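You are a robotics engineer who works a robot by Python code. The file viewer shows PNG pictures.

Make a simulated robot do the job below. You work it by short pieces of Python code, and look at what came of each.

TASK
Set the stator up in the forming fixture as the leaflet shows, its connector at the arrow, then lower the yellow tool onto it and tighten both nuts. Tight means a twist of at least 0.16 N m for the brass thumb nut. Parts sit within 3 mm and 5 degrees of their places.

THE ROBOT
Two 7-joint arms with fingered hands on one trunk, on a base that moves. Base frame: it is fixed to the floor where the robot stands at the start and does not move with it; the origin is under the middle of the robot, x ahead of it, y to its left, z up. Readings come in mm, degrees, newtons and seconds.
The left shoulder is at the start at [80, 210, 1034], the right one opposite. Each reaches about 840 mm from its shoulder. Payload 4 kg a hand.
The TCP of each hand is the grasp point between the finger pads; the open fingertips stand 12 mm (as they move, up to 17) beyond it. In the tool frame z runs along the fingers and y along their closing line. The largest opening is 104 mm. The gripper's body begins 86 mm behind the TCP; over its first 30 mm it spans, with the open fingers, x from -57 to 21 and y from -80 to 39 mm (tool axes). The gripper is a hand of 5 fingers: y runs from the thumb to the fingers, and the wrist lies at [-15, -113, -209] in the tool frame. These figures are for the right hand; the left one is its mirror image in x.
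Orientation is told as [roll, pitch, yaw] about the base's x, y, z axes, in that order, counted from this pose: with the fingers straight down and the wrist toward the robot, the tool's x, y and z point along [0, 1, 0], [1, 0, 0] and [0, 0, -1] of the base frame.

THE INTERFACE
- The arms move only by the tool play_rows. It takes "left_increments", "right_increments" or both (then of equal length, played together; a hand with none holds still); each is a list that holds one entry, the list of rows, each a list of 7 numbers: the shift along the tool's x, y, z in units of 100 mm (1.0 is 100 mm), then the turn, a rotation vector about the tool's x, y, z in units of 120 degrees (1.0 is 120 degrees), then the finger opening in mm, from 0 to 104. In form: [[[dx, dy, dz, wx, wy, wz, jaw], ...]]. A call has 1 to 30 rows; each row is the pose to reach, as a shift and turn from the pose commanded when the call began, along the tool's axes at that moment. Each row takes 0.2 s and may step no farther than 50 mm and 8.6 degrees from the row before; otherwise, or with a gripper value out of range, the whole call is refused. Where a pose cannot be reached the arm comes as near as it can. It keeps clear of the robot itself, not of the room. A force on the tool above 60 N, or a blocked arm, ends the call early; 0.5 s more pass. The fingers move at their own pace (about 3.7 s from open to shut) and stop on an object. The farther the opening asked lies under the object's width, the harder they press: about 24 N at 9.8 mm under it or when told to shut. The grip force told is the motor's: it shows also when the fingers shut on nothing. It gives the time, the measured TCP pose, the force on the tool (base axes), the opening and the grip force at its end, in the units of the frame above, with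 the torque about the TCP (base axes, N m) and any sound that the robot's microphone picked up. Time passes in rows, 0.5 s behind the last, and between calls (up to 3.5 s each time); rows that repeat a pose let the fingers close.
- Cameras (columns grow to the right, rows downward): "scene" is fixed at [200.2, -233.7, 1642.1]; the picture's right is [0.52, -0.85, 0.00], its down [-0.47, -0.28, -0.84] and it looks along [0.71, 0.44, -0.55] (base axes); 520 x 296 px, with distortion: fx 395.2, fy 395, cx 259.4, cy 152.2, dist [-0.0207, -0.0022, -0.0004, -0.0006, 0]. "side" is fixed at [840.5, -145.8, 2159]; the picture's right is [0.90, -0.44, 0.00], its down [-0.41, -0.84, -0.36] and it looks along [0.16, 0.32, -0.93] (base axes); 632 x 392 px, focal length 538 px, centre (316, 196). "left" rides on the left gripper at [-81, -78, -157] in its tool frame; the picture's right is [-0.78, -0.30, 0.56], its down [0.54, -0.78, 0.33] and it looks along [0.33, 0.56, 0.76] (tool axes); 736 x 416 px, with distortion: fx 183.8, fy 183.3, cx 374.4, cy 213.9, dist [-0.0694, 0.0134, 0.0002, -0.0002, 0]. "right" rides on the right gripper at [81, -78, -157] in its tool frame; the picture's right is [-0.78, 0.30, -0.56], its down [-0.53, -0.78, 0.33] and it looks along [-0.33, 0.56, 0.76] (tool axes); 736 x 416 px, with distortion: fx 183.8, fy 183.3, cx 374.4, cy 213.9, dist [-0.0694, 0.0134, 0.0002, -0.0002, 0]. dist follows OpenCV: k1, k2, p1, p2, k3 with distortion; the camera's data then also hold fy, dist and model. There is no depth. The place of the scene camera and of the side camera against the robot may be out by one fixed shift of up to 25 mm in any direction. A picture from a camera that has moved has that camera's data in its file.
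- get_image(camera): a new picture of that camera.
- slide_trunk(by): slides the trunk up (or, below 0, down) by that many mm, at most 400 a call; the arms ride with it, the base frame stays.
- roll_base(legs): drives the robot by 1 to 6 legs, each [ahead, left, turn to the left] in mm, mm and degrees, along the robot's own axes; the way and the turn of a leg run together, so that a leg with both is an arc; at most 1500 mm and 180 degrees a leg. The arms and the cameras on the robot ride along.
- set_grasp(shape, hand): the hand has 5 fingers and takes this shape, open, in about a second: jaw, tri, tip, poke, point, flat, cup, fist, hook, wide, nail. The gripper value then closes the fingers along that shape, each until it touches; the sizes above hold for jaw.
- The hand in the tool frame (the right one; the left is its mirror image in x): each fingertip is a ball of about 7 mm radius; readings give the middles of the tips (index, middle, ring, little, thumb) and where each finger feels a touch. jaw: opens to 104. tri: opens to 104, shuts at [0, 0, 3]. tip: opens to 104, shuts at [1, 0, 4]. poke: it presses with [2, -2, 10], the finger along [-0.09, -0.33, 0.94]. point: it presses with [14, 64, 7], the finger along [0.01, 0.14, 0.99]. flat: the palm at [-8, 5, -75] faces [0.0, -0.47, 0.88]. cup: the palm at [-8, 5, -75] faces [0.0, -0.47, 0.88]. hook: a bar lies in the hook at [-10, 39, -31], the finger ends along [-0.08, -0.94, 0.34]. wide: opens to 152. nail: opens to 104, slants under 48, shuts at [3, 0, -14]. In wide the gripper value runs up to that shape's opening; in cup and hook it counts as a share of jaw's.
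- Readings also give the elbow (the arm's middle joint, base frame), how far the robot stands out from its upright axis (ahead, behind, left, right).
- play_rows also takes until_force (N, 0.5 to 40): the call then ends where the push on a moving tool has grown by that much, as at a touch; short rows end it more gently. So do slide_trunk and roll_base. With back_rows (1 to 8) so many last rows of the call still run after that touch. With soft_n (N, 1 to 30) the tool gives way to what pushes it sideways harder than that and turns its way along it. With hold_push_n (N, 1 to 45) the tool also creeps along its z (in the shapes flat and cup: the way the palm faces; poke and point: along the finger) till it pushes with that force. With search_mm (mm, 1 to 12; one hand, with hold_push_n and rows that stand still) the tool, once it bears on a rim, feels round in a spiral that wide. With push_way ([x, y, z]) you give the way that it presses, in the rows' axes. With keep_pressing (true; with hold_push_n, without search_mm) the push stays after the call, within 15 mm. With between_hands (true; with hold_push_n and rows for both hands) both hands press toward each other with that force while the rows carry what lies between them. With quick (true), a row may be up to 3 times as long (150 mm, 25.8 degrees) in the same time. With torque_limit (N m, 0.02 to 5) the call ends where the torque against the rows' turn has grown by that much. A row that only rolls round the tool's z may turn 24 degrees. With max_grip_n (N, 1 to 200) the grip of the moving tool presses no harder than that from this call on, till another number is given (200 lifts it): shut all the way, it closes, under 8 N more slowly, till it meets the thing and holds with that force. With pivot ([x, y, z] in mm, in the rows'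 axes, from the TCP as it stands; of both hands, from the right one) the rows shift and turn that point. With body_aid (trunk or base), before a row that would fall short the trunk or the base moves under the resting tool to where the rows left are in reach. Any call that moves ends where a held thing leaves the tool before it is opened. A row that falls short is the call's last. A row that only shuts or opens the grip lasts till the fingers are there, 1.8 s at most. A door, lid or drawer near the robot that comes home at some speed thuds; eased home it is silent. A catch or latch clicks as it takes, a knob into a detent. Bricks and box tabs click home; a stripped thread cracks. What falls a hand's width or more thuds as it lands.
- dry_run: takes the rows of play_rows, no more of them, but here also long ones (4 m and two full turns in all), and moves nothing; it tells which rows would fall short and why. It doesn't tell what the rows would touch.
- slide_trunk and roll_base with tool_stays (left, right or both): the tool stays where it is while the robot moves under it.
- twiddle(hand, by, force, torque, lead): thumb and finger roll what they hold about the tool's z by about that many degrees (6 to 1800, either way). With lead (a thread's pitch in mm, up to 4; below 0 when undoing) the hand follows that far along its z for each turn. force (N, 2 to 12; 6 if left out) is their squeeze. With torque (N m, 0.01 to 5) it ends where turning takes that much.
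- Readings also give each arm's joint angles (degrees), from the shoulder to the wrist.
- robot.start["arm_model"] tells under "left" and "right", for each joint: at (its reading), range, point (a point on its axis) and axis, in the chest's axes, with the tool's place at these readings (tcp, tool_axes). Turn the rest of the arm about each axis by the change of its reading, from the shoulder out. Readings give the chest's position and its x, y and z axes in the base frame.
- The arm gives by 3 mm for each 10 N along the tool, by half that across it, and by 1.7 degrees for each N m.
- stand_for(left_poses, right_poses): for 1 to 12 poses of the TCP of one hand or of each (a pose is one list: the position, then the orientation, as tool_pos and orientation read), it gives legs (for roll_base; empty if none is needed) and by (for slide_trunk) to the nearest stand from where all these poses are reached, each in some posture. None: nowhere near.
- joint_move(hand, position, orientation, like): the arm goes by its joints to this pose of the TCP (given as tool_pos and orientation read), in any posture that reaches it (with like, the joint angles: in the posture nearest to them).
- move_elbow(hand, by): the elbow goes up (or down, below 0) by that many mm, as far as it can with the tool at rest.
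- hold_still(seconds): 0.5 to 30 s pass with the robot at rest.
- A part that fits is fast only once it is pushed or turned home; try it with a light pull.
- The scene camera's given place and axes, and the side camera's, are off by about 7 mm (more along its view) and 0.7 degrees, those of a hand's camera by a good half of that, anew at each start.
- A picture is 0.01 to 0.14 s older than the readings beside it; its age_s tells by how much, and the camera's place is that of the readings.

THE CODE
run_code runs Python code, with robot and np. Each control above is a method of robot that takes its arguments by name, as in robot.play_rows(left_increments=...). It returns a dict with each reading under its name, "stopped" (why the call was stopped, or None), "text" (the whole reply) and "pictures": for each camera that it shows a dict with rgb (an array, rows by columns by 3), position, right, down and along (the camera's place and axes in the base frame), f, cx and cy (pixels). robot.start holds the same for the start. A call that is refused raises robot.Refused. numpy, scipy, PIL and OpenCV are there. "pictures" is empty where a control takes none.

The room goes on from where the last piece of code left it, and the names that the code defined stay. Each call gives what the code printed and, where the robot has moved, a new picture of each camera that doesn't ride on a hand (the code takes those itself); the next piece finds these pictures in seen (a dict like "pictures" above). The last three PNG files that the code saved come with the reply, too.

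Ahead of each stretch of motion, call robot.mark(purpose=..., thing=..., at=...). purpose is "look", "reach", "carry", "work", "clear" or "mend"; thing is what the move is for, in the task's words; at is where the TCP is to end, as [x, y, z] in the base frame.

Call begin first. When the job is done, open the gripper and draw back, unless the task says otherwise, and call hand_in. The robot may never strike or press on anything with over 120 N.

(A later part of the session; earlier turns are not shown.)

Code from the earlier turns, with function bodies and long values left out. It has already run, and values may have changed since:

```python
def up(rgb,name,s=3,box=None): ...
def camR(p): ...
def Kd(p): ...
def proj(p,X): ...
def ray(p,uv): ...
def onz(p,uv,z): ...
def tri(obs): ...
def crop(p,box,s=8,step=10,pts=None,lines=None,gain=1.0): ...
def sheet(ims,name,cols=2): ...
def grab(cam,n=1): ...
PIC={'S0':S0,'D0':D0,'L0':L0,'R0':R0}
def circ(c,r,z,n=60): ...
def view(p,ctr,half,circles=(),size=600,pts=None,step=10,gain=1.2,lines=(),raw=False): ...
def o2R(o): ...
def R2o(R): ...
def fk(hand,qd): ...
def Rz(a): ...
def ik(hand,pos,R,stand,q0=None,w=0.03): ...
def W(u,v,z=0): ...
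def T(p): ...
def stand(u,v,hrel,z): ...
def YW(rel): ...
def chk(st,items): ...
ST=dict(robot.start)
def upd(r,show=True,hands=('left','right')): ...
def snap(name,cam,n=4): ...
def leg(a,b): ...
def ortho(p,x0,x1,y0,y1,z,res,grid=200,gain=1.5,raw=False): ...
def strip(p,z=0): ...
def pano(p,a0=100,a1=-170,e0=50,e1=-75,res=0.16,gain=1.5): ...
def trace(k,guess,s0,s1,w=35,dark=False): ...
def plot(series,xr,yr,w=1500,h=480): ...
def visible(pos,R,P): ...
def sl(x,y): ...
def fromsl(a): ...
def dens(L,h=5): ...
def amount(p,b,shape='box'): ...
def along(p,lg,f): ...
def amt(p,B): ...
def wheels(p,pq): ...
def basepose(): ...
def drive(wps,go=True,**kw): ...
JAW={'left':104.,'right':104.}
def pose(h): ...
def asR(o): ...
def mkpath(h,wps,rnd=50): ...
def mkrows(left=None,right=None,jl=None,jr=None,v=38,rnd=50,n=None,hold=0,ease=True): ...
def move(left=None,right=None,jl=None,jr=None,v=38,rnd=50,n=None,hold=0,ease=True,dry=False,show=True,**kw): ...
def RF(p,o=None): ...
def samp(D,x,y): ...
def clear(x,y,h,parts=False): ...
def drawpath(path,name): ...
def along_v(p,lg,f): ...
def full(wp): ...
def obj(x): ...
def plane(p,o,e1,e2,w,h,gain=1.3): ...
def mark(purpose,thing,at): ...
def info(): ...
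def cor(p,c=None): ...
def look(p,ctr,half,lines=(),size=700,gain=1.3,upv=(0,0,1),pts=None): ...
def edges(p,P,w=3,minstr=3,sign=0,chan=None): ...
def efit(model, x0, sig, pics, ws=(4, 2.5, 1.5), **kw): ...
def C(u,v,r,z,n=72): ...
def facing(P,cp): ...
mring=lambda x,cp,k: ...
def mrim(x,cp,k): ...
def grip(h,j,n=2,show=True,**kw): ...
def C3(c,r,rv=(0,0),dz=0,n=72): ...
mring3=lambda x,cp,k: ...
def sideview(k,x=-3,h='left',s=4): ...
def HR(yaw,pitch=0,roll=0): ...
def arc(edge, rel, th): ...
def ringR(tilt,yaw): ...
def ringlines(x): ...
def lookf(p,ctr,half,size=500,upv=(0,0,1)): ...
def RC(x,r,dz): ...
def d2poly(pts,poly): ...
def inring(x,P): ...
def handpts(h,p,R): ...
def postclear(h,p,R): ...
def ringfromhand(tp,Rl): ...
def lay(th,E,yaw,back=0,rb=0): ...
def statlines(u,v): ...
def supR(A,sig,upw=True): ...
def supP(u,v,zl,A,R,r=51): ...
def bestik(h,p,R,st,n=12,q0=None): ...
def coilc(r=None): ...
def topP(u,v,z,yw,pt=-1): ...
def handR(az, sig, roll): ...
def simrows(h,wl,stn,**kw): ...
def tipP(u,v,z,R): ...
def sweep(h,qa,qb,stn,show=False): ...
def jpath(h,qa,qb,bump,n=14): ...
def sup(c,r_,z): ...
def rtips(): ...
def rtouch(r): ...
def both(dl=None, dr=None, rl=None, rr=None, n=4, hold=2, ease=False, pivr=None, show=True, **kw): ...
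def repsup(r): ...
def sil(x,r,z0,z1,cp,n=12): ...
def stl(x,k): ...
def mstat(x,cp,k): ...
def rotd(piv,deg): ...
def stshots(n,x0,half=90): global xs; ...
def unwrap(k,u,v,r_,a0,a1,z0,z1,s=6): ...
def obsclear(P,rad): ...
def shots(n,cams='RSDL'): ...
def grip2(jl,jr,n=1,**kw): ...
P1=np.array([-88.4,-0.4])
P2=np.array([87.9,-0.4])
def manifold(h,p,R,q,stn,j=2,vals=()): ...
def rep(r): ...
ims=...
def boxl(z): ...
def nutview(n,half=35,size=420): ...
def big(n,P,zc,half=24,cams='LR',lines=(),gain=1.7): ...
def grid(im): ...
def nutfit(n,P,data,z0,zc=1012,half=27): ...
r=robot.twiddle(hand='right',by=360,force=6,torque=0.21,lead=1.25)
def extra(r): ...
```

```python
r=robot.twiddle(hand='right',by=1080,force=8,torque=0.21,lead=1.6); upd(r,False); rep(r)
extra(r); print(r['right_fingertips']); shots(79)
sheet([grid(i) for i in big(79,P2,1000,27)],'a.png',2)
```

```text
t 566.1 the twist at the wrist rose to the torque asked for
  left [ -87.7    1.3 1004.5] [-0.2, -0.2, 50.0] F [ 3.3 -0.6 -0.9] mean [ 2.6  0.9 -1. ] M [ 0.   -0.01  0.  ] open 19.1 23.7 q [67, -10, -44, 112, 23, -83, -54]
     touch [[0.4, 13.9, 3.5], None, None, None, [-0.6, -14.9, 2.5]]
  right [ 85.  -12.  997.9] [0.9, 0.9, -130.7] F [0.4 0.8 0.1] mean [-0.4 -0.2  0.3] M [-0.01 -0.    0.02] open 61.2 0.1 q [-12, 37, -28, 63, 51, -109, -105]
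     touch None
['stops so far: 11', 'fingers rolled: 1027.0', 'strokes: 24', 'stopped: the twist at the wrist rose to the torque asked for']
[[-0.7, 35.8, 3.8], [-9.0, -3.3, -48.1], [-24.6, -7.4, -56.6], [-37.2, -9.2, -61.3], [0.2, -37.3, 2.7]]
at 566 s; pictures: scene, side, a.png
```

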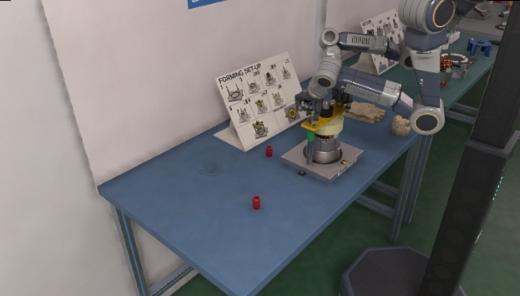

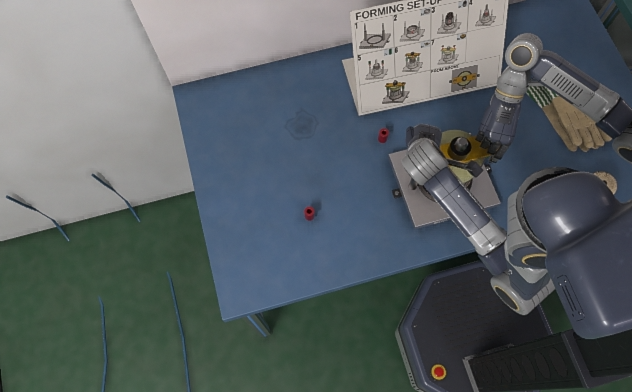

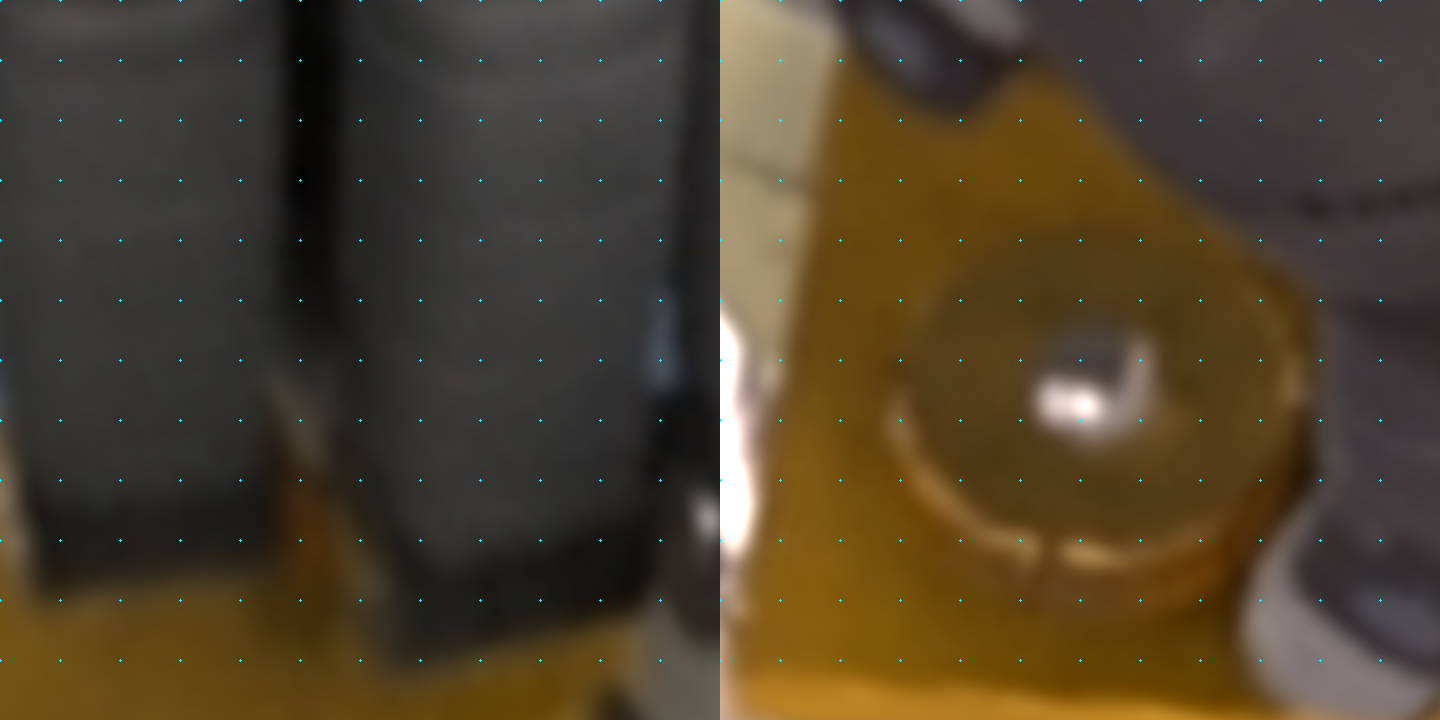

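```python
info()
sheet([look(cam+'79',W(20,0,980),125,[C(*P2,15,998.3),C(*P2,4,1002),boxl(983.8),C(0,0,24,1016)],size=700) for cam in 'LRSD'],'a.png',2)
```

```text
elbows uvz [ -31. -347. 1117.] [ 309. -148. 1158.] chest [1424.7, -192.9, 1411.9] tcp [ -87.67    1.33 1004.5 ] [ 85.05 -11.99 997.9 ]
at 566 s; pictures: a.png
```

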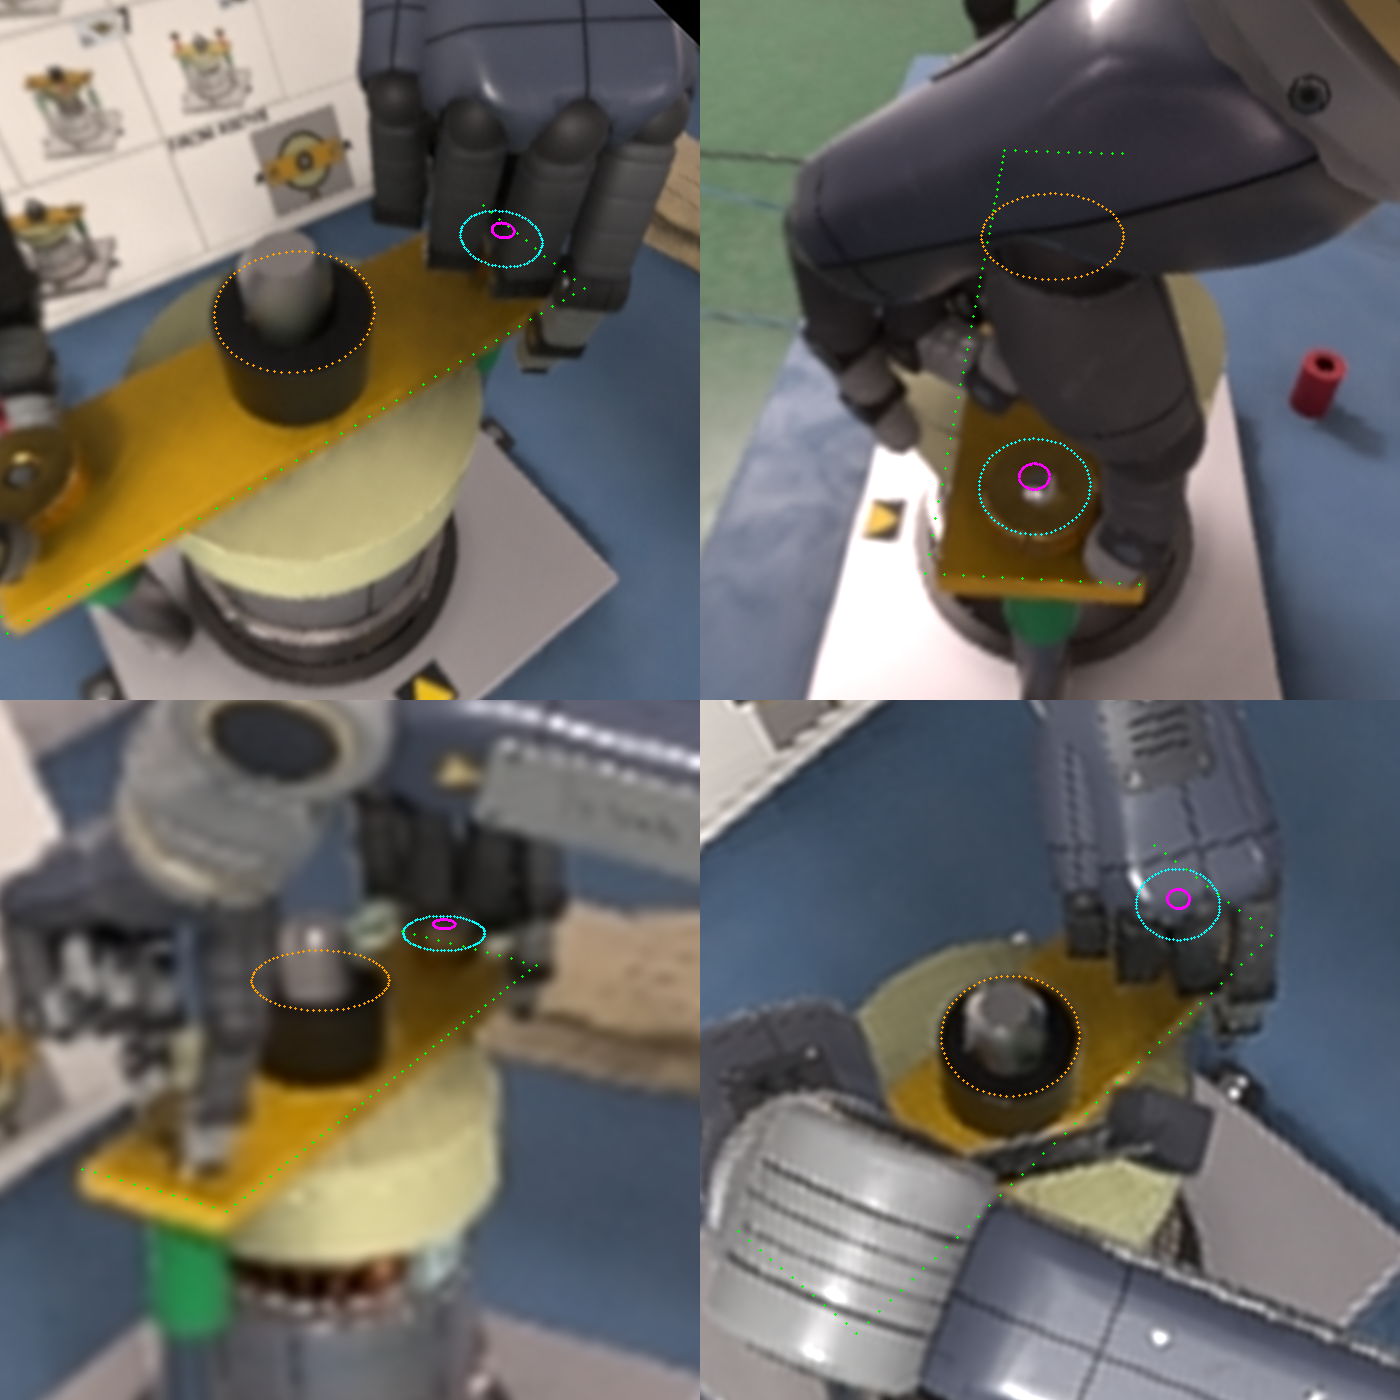

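```python
RR=HR(145,0); NC2=W(88.3,0.6,998)
r=move(right=[(NC2+RR@[0,0.5,0],RR)],jr=42,v=10,ease=False,show=False); rep(r)
r=grip('right',0,n=3,show=False,max_grip_n=200); rep(r); print(r['right_fingertips'])
def nuttq(r,h):
    tp,Rh=pose(h); t=[x for x in r.get(h+'_touch',[]) if x is not None]; c_=Rh@np.mean(t,0)/1000 if len(t)>=2 else np.zeros(3)
    M=np.array(r[h+'_torque'])-np.cross(c_,r.get(h+'_mean force',r[h+'_ft_force'])); return round(M[2],3)
print('Mz',nuttq(r,'right'))
def turn(h,deg,step=3,hold=0,**kw):
    n=int(np.ceil(abs(deg)/step)); rows=[[0,0,0,0,0,deg*min(k,n)/n/120,JAW[h]] for k in range(1,n+1+hold)]
    r=upd(robot.play_rows(**{h+'_increments':[rows]},**kw),False)
    print('t',r['time_s'],r['stopped'],T(pose(h)[0]).round(1),r[h+'_orientation'],'F',r[h+'_ft_force'],'M',r[h+'_torque'],'Mz nut',nuttq(r,h),'grip',r[h+'_finger_force'],r.get(h+'_touch'),[r[h+'_fingertips'][i] for i in(0,4)]); extra(r); return r
r=turn('right',60,3,torque_limit=0.22)
```

```text
t 567.2 None
  left [ -87.7    1.3 1004.5] [-0.2, -0.2, 50.0] F [ 2.1  1.3 -0.1] mean None M [ 0.04 -0.02  0.02] open 19.1 23.6 q [67, -10, -44, 112, 23, -82, -54]
     touch [[-0.1, 13.9, 3.9], None, None, None, [0.1, -15.0, 2.9]]
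  right [ 87.4  -1.6 998.5] [-0.1, 0.2, -135.1] F [0.9 1.5 1.9] mean None M [-0.04  0.01  0.  ] open 37.6 0.1 q [-10, 37, -26, 62, 51, -107, -104]
     touch [[4.4, 25.3, 11.9], None, None, None, None]
t 569.3 None
  left [ -87.7    1.4 1004.5] [-0.2, -0.1, 50.0] F [ 2.7  0.8 -0.6] mean [ 2.6  1.  -1. ] M [ 0.04 -0.02  0.03] open 19.1 23.9 q [67, -10, -44, 112, 23, -83, -54]
     touch [[0.4, 14.5, 4.4], None, None, None, [-0.7, -15.3, 2.9]]
  right [ 87.5  -1.5 998.5] [-0.1, 0.1, -135.1] F [0.1 1.1 2. ] mean [0.1 0.4 1.7] M [ 0.03 -0.05  0.01] open 21.0 23.8 q [-10, 37, -26, 62, 51, -107, -104]
     touch [[-0.3, 14.3, 4.4], None, None, None, [-0.3, -16.7, 2.9]]
[[0.4, 17.0, 4.1], [-7.7, -3.0, -55.9], [-25.4, -6.1, -64.2], [-35.4, -6.9, -68.5], [-0.1, -19.5, 3.5]]
Mz 0.01
t 571.5 stopped in row 7 (right hand): the torque grew by the amount asked; the commanded pose is now the measured one [ 89.   -1.5 997.8] [0.1, -0.2, -151.5] F [1.2, -0.5, 1.2] M [0.0, -0.04, 0.29] Mz nut 0.292 grip 23.6 [[-0.7, 14.4, 4.2], None, None, None, [-3.0, -15.6, 2.6]] [[0.4, 17.0, 4.1], [-4.4, -20.4, 2.8]]
['stops so far: 11', 'stopped in row 7 (right hand): the torque grew by the amount asked; the commanded pose is now the measured one']
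at 572 s; pictures: scene, side
```

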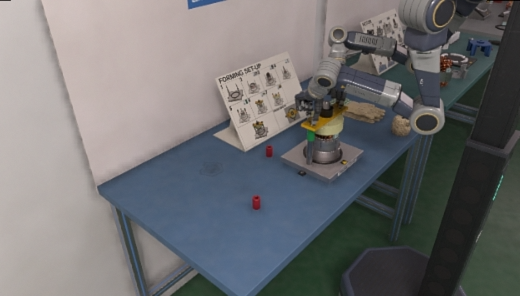

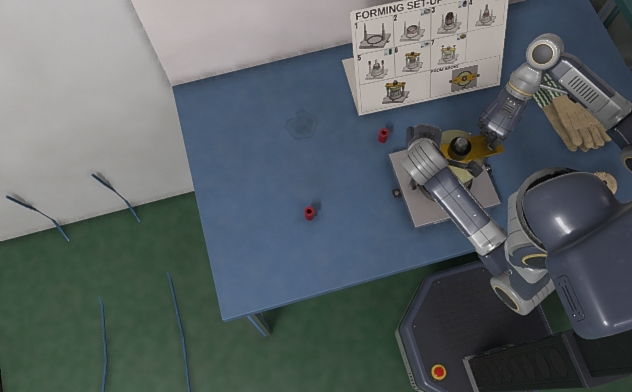

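```python
mark('clear','brass thumb nut',W(300,-20,1060))
r=upd(robot.play_rows(right_increments=[[[0,0,0,0,0,0,46]]]),False); JAW['right']=46; rep(r)
pr,Rr=pose('right')
r=move(right=[(pr+[0,0,55],Rr),(W(300,-20,1060),HR(55,0))],v=34,rnd=20,show=False); rep(r)
if r['stopped']: r=move(right=[(W(300,-20,1060),HR(55,0))],v=34,rnd=20,show=False); rep(r)
mark('work','brass thumb nut',W(*P1,998))
r=robot.twiddle(hand='left',by=1120,force=8,lead=1.55); upd(r,False); rep(r); extra(r); print(r['left_fingertips']); shots(80)
sheet([grid(i) for i in big(80,P1,995,27)+big(80,P2,995,27)],'a.png',2)
```

```text
t 573.0 None
  left [ -87.7    1.3 1004.5] [-0.2, -0.2, 50.0] F [ 3.2  2.7 -0.8] mean [ 2.4  0.9 -0.5] M [ 0.04 -0.01  0.02] open 19.1 24.2 q [67, -10, -44, 112, 23, -83, -53]
     touch [[0.0, 13.6, 5.0], None, None, None, [-0.2, -14.8, 2.9]]
  right [ 88.6  -1.7 997.3] [0.1, -0.4, -151.9] F [ 0.2 -1.2  0.6] mean [0.2 0.1 1.3] M [-0.    0.07  0.02] open 52.4 0.1 q [-8, 30, -23, 70, 49, -102, -92]
     touch [[3.0, 38.2, 12.8], None, None, None, None]
t 577.1 None
  left [ -87.6    1.3 1004.5] [-0.2, -0.1, 50.0] F [ 2.1  1.3 -1.2] mean None M [ 0.02 -0.05  0.01] open 19.1 23.7 q [67, -10, -44, 112, 23, -82, -53]
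     touch [[0.0, 14.2, 3.8], None, None, None, [0.3, -15.0, 3.0]]
  right [ 299.2  -18.6 1060.2] [-0.4, -0.2, 135.0] F [0.3 0.4 0.2] mean None M [ 0.03 -0.    0.01] open 46.0 0.1 q [18, 2, -1, 116, 36, -102, -59]
     touch None
t 636.5 None
  left [-87.9   1.  999.8] [-0.2, -0.1, 50.0] F [ 0.7 -0.5 -0.5] mean None M [ 0.01 -0.02  0.04] open 24.7 0.1 q [67, -10, -43, 111, 23, -82, -54]
     touch None
  right [ 298.8  -20.4 1060.9] [-0.4, -0.2, 135.1] F [ 0.2 -0.3  0. ] mean None M [-0.04  0.02 -0.01] open 46.0 0.0 q [18, 2, -1, 116, 36, -102, -59]
     touch None
['stops so far: 11', 'fingers rolled: 1103.0', 'strokes: 30']
[[-9.1, 19.8, 4.7], [7.8, -3.2, -52.4], [25.1, -5.9, -59.0], [36.9, -7.1, -66.1], [9.7, -20.7, 2.7]]
at 637 s; pictures: scene, side, a.png
```

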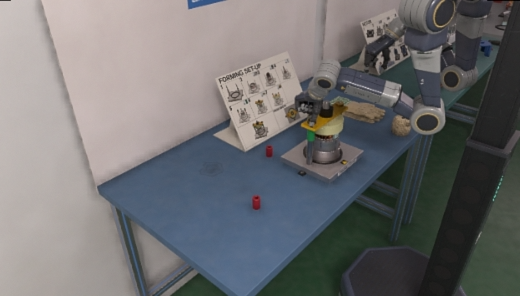

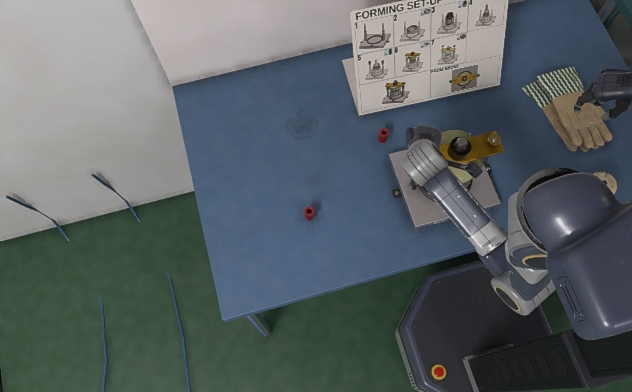

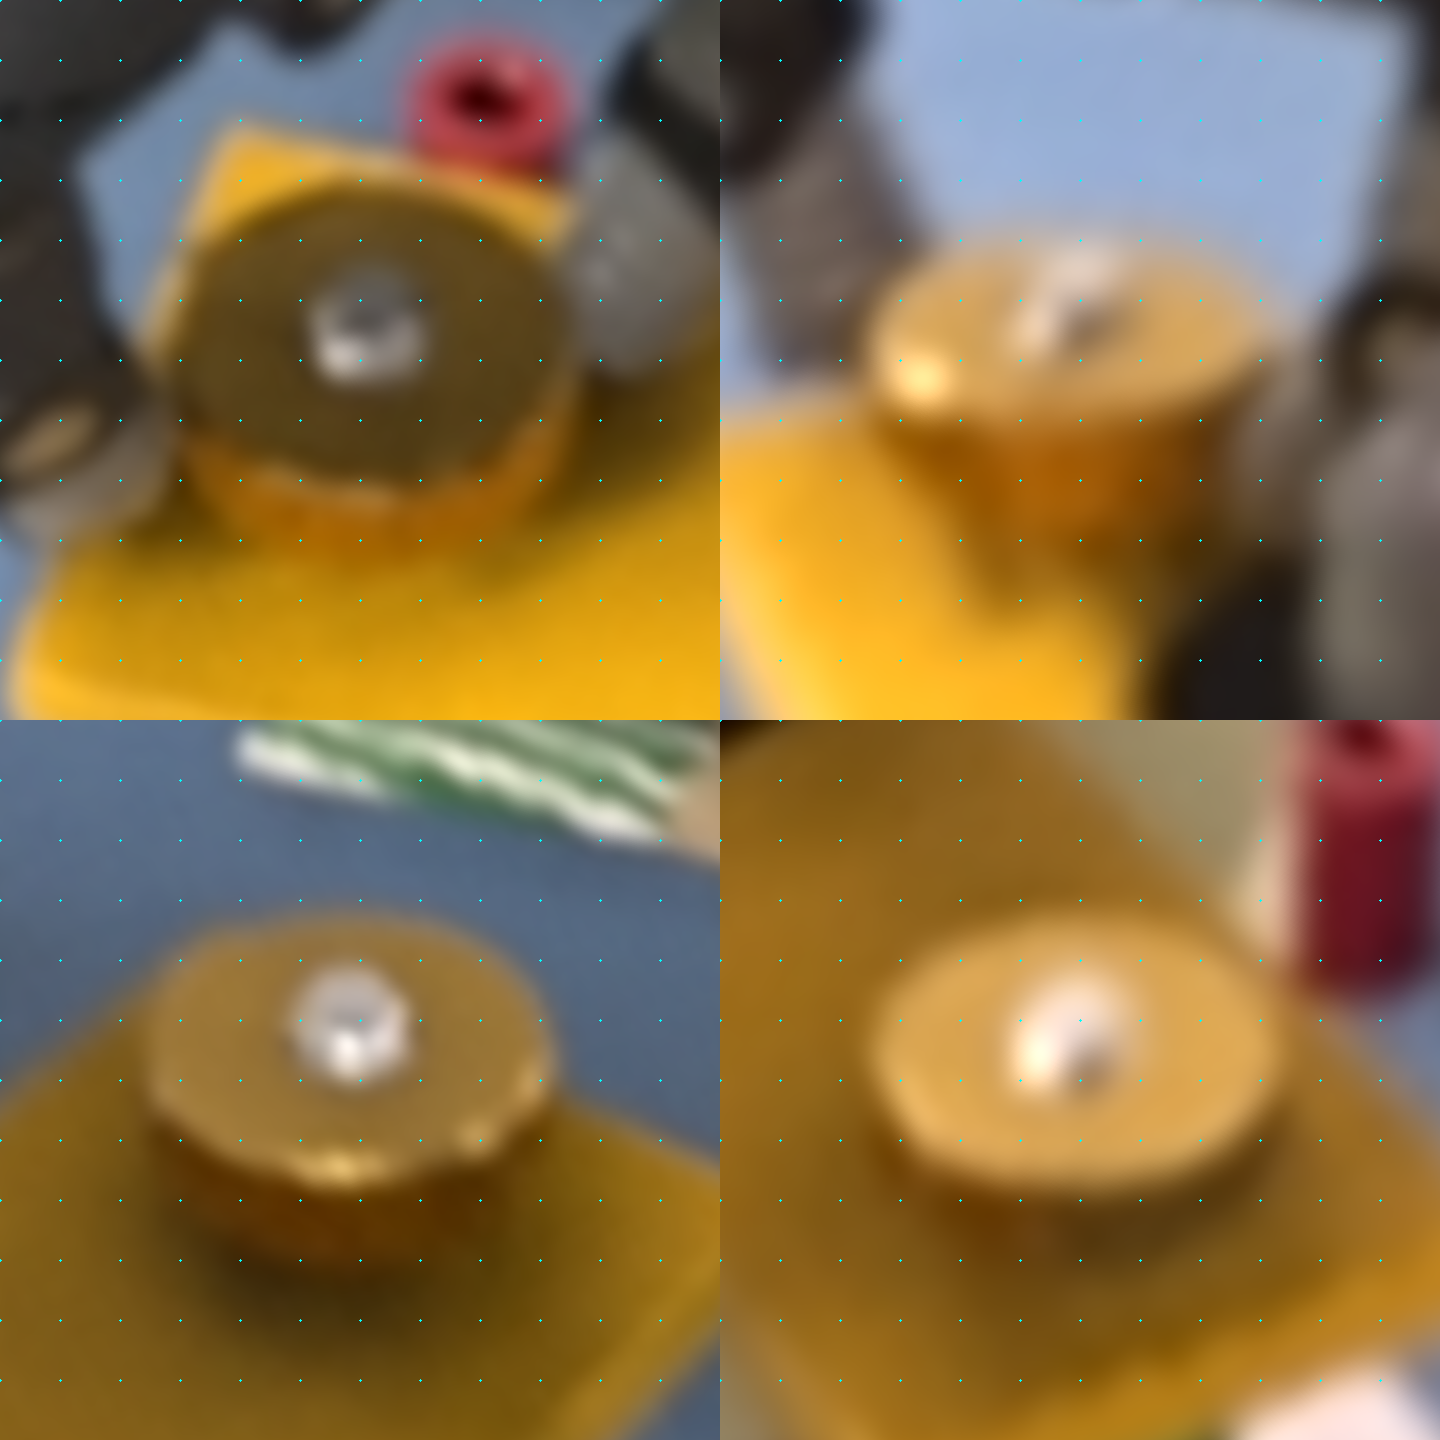

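```python
r=robot.twiddle(hand='left',by=360,force=10,lead=1.4); upd(r,False); rep(r); extra(r); print(r['left_fingertips']); shots(81,'LR')
sheet([grid(i) for i in big(81,P1,995,27)],'a.png',2); print([l for l in r['text'].split('\n') if 'allow' in l])
```

```text
t 661.0 None
  left [-87.3   0.9 997.1] [-0.1, -0.1, 49.9] F [ 1.1 -0.2  0.3] mean [-1.   0.2  0.2] M [ 0.01 -0.03  0.04] open 34.1 0.1 q [67, -10, -43, 111, 23, -82, -54]
     touch None
  right [ 298.7  -20.3 1060.8] [-0.4, -0.1, 135.1] F [0.4 0.8 0.3] mean [ 0.1  0.1 -0. ] M [-0.02 -0.01  0.02] open 46.0 0.0 q [18, 2, -1, 116, 36, -102, -59]
     touch None
['stops so far: 11', 'fingers rolled: 358.0', 'strokes: 11']
[[-2.5, 23.1, 4.9], [7.9, -3.7, -50.5], [24.8, -6.4, -57.6], [37.0, -6.1, -64.9], [3.5, -24.3, 2.9]]
[]
at 661 s; pictures: scene, side, a.png
```

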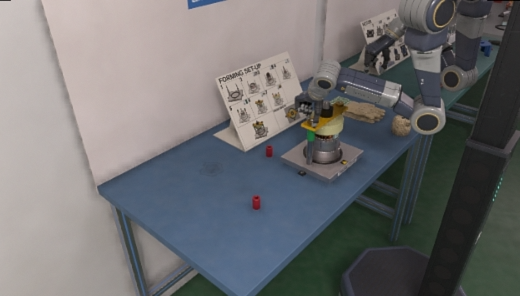

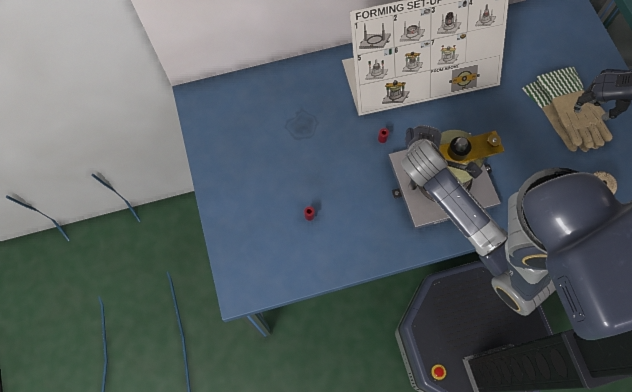

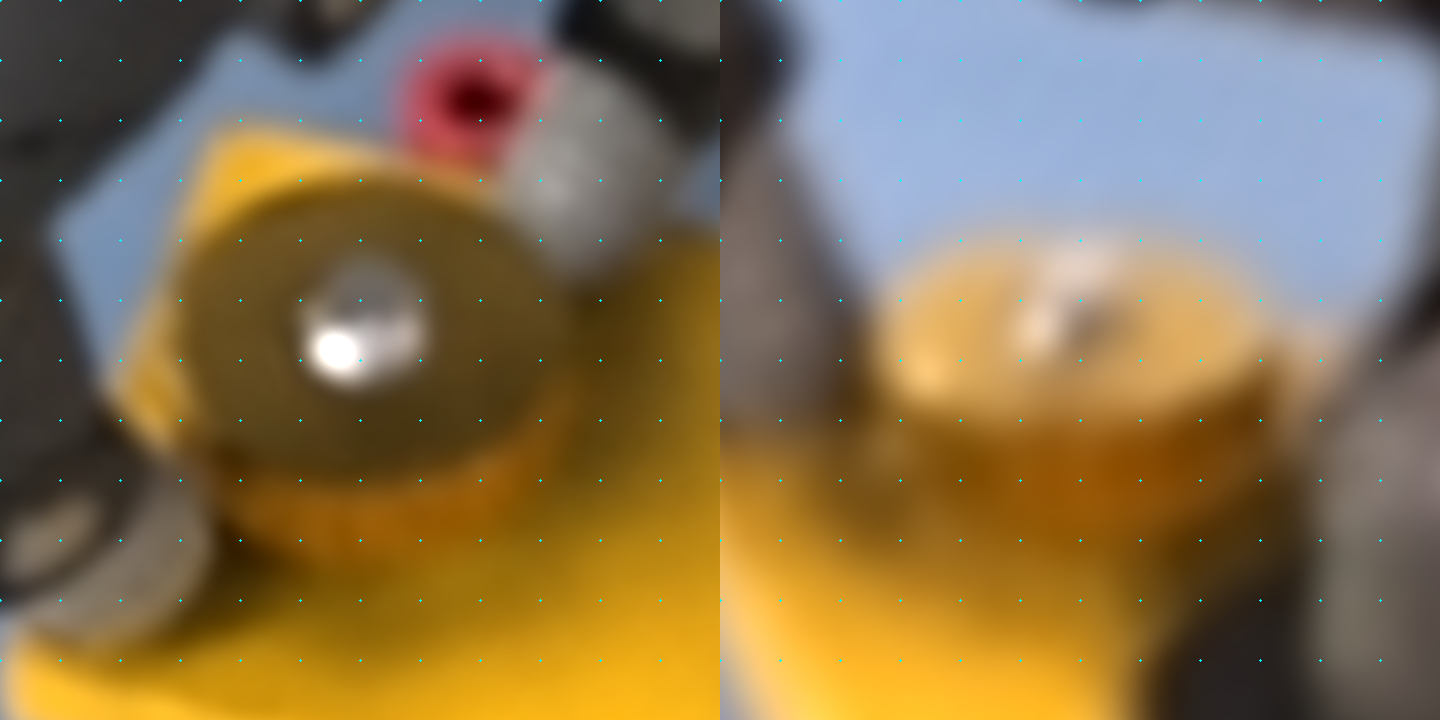

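```python
import inspect
print(JAW)
print(pose('left'))
print(T(pose('left')[0]))
```

```text
{'left': 0.0, 'right': 46}
(array([1288. ,  224.9,  997.1]), array([[-0.76,  0.64,  0.  ],
       [ 0.64,  0.76,  0.  ],
       [-0.  ,  0.  , -1.  ]]))
[-87.28   0.89 997.1 ]
at 661 s; pictures: none, as the robot has not moved
```

```python
from PIL import Image
p=robot.get_image(camera='left')
im=p['pictures']['left']['rgb']
Image.fromarray(im).resize((1472,832),Image.LANCZOS).save('a.png')
print(p['text'])
```

```text
taken
at 661 s; pictures: a.png
```

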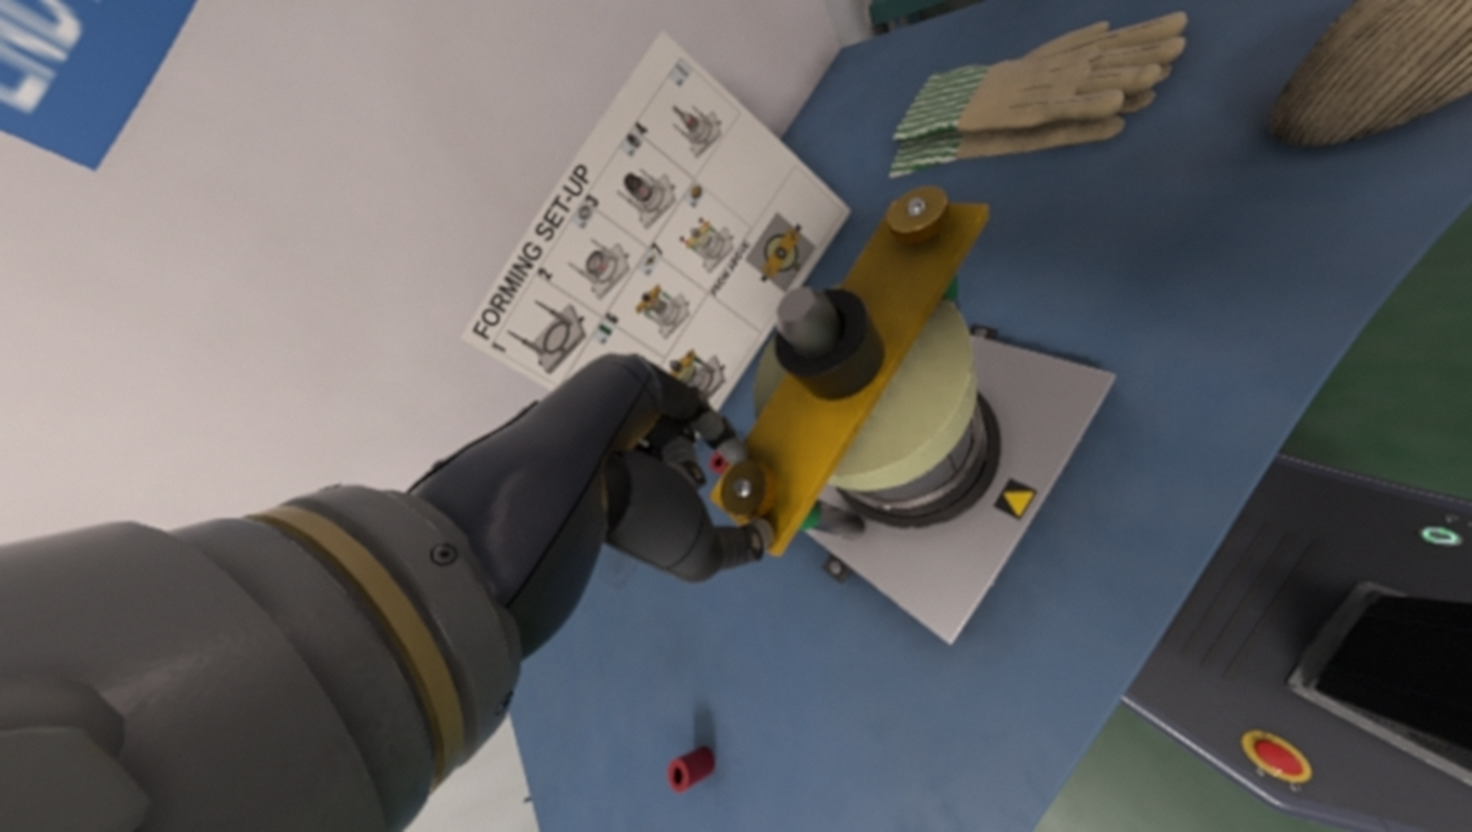

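```python
rows=[[0,0,0,0,0,k*8/120,0] for k in range(1,14)]
print(robot.dry_run(left_increments=[rows])['text'])
print(ST['left_ft_force'],ST['left_torque'],ST.get('left_touch'),ST['left_opening'])
```

```text
every row is in reach
left fingertips at the last pose, as now bent (base frame): [[1298.0, 205.0, 994.0], [1291.0, 232.0, 1049.0], [1303.0, 245.0, 1056.0], [1313.0, 252.0, 1063.0], [1275.0, 247.0, 995.0]]
[1.0, -0.4, 0.3] [0.0, -0.03, 0.04] [[0.0, 14.2, 3.8], None, None, None, [0.3, -15.0, 3.0]] 34.1
at 661 s; pictures: scene, side
```

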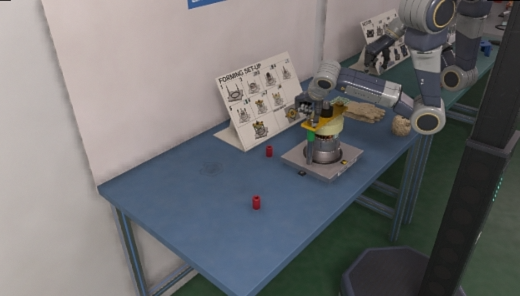

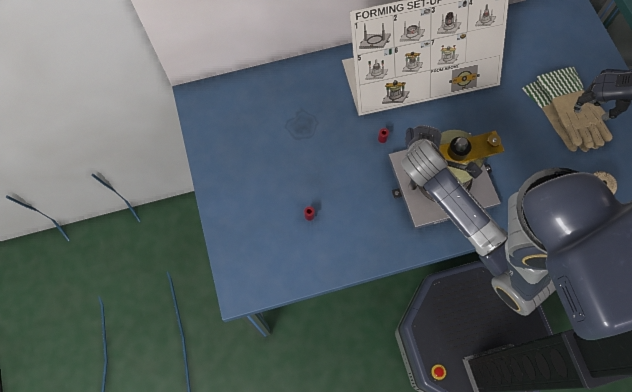

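```python
mark('work','left brass thumb nut',pose('left')[0])
r=grip('left',0,n=3,max_grip_n=200); print(r.get('left_touch'), nuttq(r,'left'))
if r['stopped'] is None and r['left_opening']>20:
    r=turn('left',72,3,torque_limit=0.22)
```

```text
t 662.8 stopped: None {'left_mean force': [-0.44, -0.09, -0.04], 'left_touch': [[-1.1, 14.7, 3.6], None, None, None, [0.0, -14.9, 3.6]], 'right_mean force': [0.04, -0.04, -0.04], "left joints allow a turn about the tool's z of": [200.0, -130.0], 'stops so far': 11}
  left [1287.5, 224.7, 997.1] [-0.2, -0.2, 50.0] F [-1.2, -0.6, 0.0] M [0.01, 0.03, 0.01] open 22.3 grip 24.1 q [67, -11, -43, 111, 23, -82, -54]
  tips [[-0.1, 17.9, 3.8], [8.7, -2.2, -55.5], [26.0, -7.1, -63.1], [36.2, -7.1, -68.7], [0.6, -19.6, 2.8]]
[[-1.1, 14.7, 3.6], None, None, None, [0.0, -14.9, 3.6]] 0.01
t 665.9 stopped in row 9 (left hand): the torque grew by the amount asked; the commanded pose is now the measured one [-92.4   4.5 998.7] [0.4, -0.4, 27.2] F [-2.7, 4.4, 0.1] M [0.01, 0.0, 0.2] Mz nut 0.198 grip 23.9 [[-0.7, 14.1, 3.0], None, None, None, [-0.9, -13.4, 1.9]] [[-0.1, 17.9, 3.8], [-1.0, -18.2, 2.0]]
['stops so far: 11', 'stopped in row 9 (left hand): the torque grew by the amount asked; the commanded pose is now the measured one']
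at 666 s; pictures: scene, side
```

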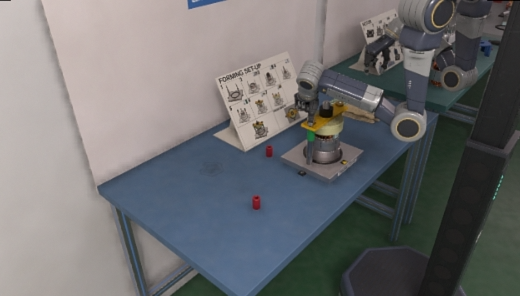

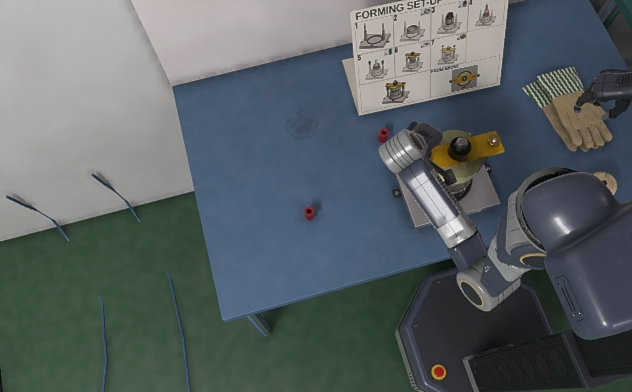

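```python
r=upd(robot.hold_still(seconds=1.0),True,['left'])
tp,Rh=pose('left'); print(T(tp))
c=(W(*P1,tp[2])-tp)/1000
F=np.array(r.get('left_mean force',r['left_ft_force'])); M=np.array(r['left_torque'])
print(c,F,M,'about post',M-np.cross(c,F), r['left_fingertips'])
shots(82)
sheet(big(82,P1,992,30),'a.png',2)
```

```text
t 666.9 stopped: None {'left_mean force': [-2.5, 3.21, -0.15], 'left_touch': [[-0.7, 14.3, 3.3], None, None, None, [-1.0, -13.0, 1.6]], 'right_mean force': [-0.14, -0.04, -0.04], 'stops so far': 11}
  left [1283.5, 229.5, 998.7] [0.4, -0.5, 27.2] F [-1.6, 3.2, 0.4] M [0.04, 0.0, 0.19] open 22.1 grip 23.6 q [64, 2, -43, 104, 37, -92, -68]
[-92.52   4.63 998.7 ]
[ 0.   -0.01  0.  ] [-2.5   3.21 -0.15] [0.04 0.   0.19] about post [ 0.04 -0.    0.19] [[-0.1, 17.9, 3.8], [8.7, -2.2, -58.4], [26.1, -4.5, -66.0], [36.7, -5.1, -70.2], [-1.0, -18.2, 2.0]]
at 667 s; pictures: scene, side, a.png
```

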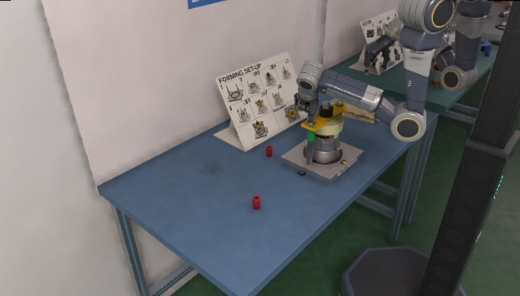

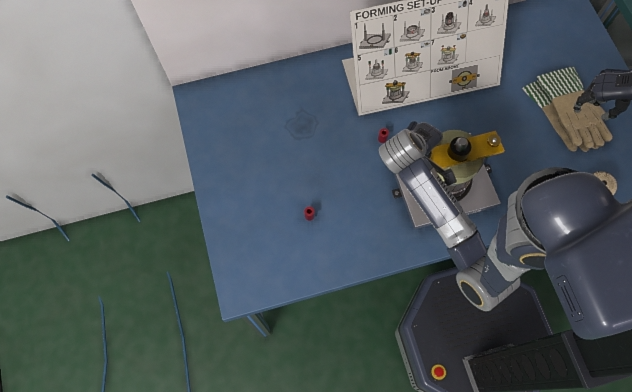

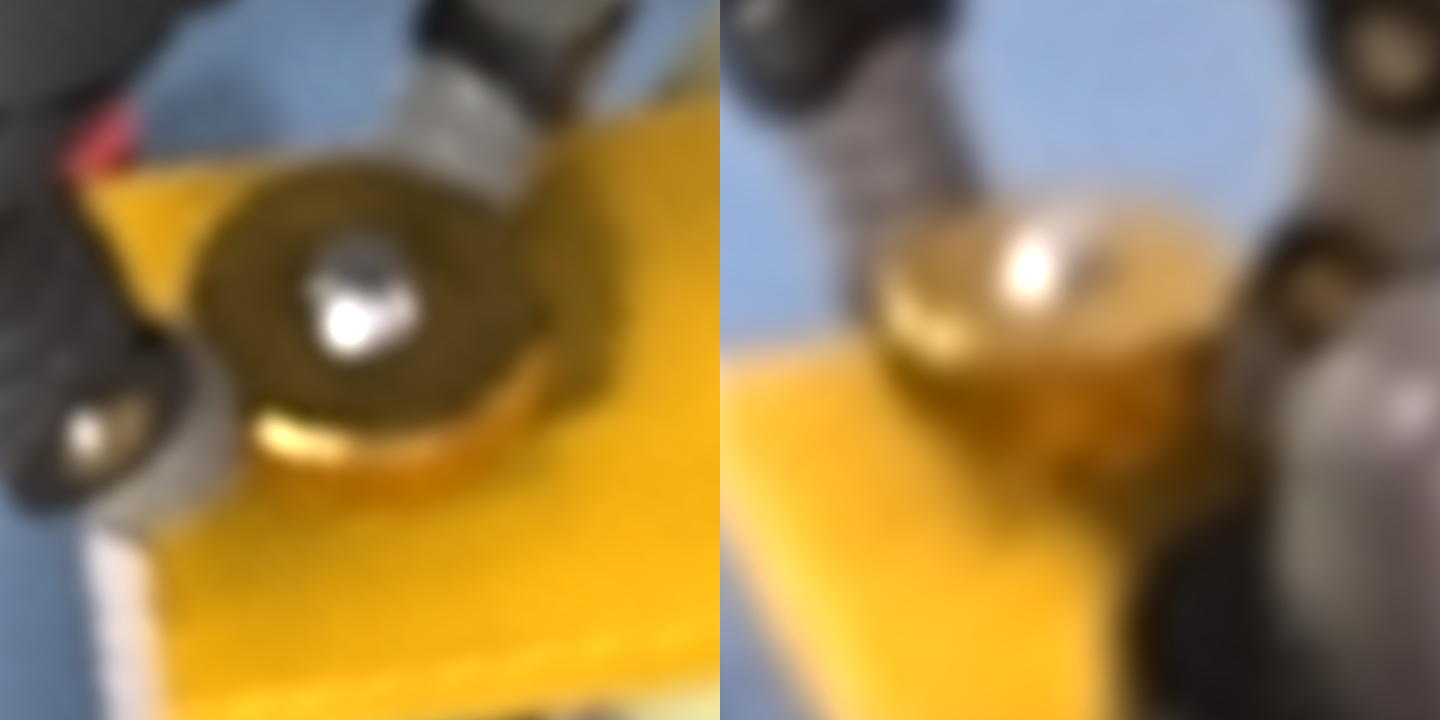

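```python
ims=[look('R81',W(*P1,985),60,size=600,gain=1.4),look('R82',W(*P1,985),60,size=600,gain=1.4),look('S81',W(0,0,930),170,size=600,gain=1.4),look('S82',W(0,0,930),170,size=600,gain=1.4)]
sheet(ims,'a.png',2)
print(PIC['R81']['position'],PIC['R82']['position'],ST['chest position'])
```

```text
Traceback (most recent call last):
  File "code152", line 1, in <module>
    ims=[look('R81',W(*P1,985),60,size=600,gain=1.4),look('R82',W(*P1,985),60,size=600,gain=1.4),look('S81',W(0,0,930),170,size=600,gain=1.4),look('S82',W(0,0,930),170,size=600,gain=1.4)]
                                                                                                 ~~~~^^^^^^^^^^^^^^^^^^^^^^^^^^^^^^^^^^^^^^^^
  File "code47", line 7, in look
    p=PIC[p] if isinstance(p,str) else p; pc=cor(p); d=np.array(ctr)-pc['position']; D=np.linalg.norm(d); d/=D
      ~~~^^^
KeyError: 'S81'
at 667 s; pictures: none, as the robot has not moved
```

```python
print([k for k in PIC][-24:])
sk=[k for k in PIC if k.startswith('S')][-2]
ims=[look('R81',W(*P1,985),60,size=600,gain=1.4),look('R82',W(*P1,985),60,size=600,gain=1.4),look(sk,W(0,0,930),170,size=600,gain=1.4),look('S82',W(0,0,930),170,size=600,gain=1.4)]
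sheet(ims,'a.png',2)
print(PIC['R81']['position'],PIC['R82']['position'],ST['chest position'])
```

```text
['D76', 'L76', 'R77', 'S77', 'D77', 'L77', 'R78', 'S78', 'D78', 'L78', 'R79', 'S79', 'D79', 'L79', 'R80', 'S80', 'D80', 'L80', 'L81', 'R81', 'R82', 'S82', 'D82', 'L82']
[1662.2   23.4 1215.8] [1661.1   23.5 1217.4] [1423.6, -192.8, 1411.2]
at 667 s; pictures: a.png
```

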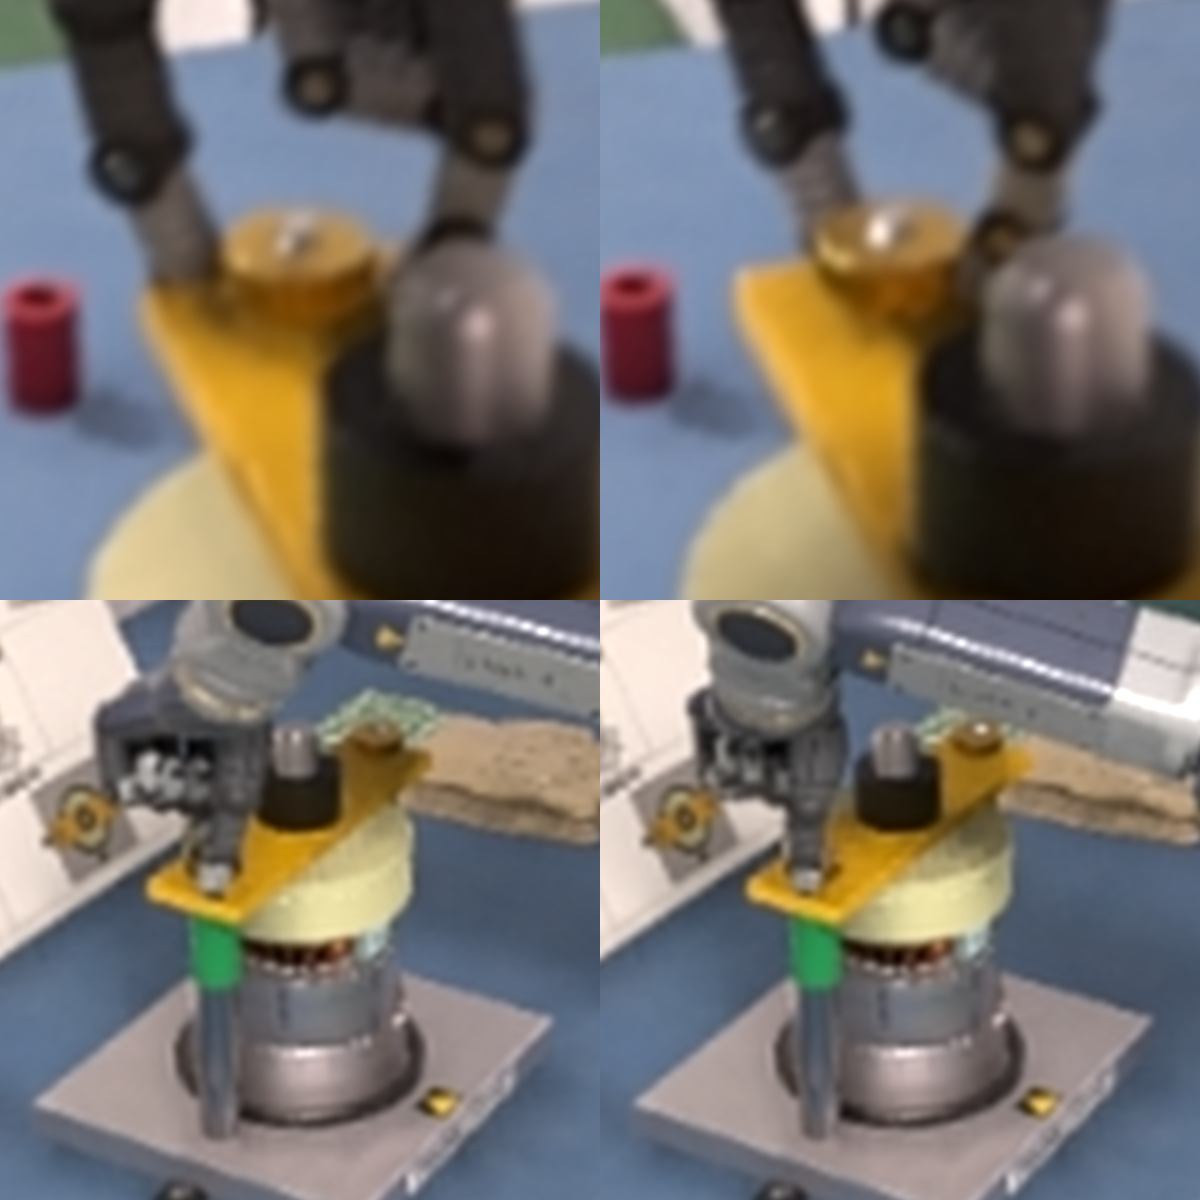

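```python
r=turn('left',10,1.25,torque_limit=0.08)
tp,Rh=pose('left')
c=(W(*P1,tp[2])-tp)/1000
F=np.array(r.get('left_mean force',r['left_ft_force'])); M=np.array(r['left_torque'])
print('about post',(M-np.cross(c,F)).round(3), r['left_opening'])
```

```text
t 668.8 None [-88.   12.8 997.6] [0.7, -0.5, 17.5] F [9.1, 18.9, 0.3] M [0.0, 0.01, 0.15] Mz nut 0.058 grip 24.2 [[-2.3, 6.7, 2.1], None, None, None, [2.2, 5.2, 0.1]] [[-1.3, 11.4, 3.1], [4.6, 7.5, -5.7]]
['stops so far: 11']
about post [0.   0.01 0.08] 12.1
at 669 s; pictures: scene, side
```

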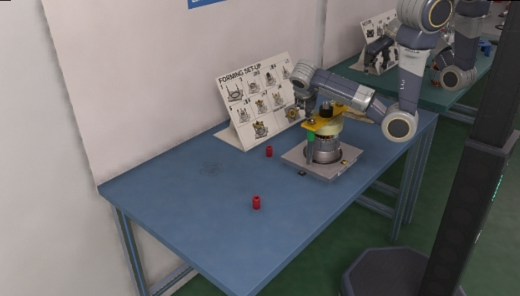

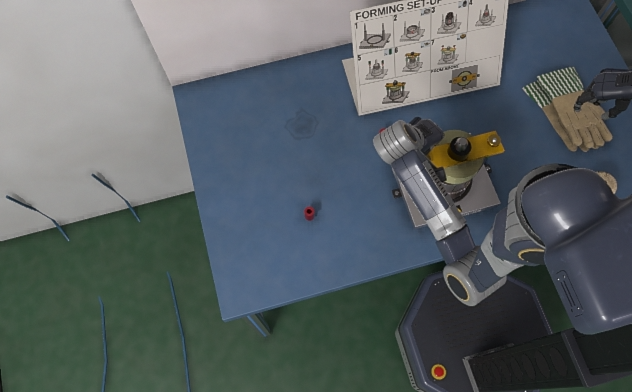

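```python
shots(83)
sheet(big(83,P1,992,45),'a.png',2)
print(r['text'])
```

```text
time_s: 668.8
left_tool_pos: [1289.4, 236.8, 997.6]
left_orientation: [0.7, -0.5, 17.5]
left_ft_force: [9.1, 18.9, 0.3]
left_torque: [0.0, 0.01, 0.15]
left_opening: 12.1
left_finger_force: 24.2
left_shape: tip
left_fingertips: [[-1.3, 11.4, 3.1], [7.9, -2.3, -58.9], [26.1, -4.5, -66.0], [36.7, -5.1, -70.2], [4.6, 7.5, -5.7]]
left_touch: [[-2.3, 6.7, 2.1], -, -, -, [2.2, 5.2, 0.1]]
left_joint angles: [62.3, 7.1, -44.3, 99.9, 42.0, -94.5, -72.9]
left_elbow: [1204.8, -77.1, 1113.4]
right_tool_pos: [1666.4, 138.9, 1060.7]
right_orientation: [-0.3, -0.1, 135.0]
right_ft_force: [0.0, -0.7, -0.1]
right_torque: [0.01, -0.03, -0.01]
right_opening: 46.0
right_finger_force: 0.1
right_shape: tip
right_fingertips: [[0.2, 29.9, 3.5], [-8.0, -4.0, -47.3], [-24.5, -6.6, -56.5], [-36.1, -7.5, -62.4], [0.2, -30.8, 3.0]]
right_joint angles: [18.0, 1.4, -1.3, 117.1, 35.9, -102.0, -59.2]
right_elbow: [1638.7, -166.6, 1112.5]
left joints allow a turn about the tool's z of: [170.0, -160.0]
trunk travel left (down, up): [-786.0, 54.0]
robot x, y, heading: [1422.9, -199.6, 79.8]
stands out: [465.0, 270.0, 373.0, 333.0]
chest position: [1425.8, -188.6, 1410.1]
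chest axes: [[0.1782, 0.984, -0.0058], [-0.984, 0.1782, 0.0005], [0.0016, 0.0057, 1.0]]
stops so far: 11
at 669 s; pictures: a.png
```

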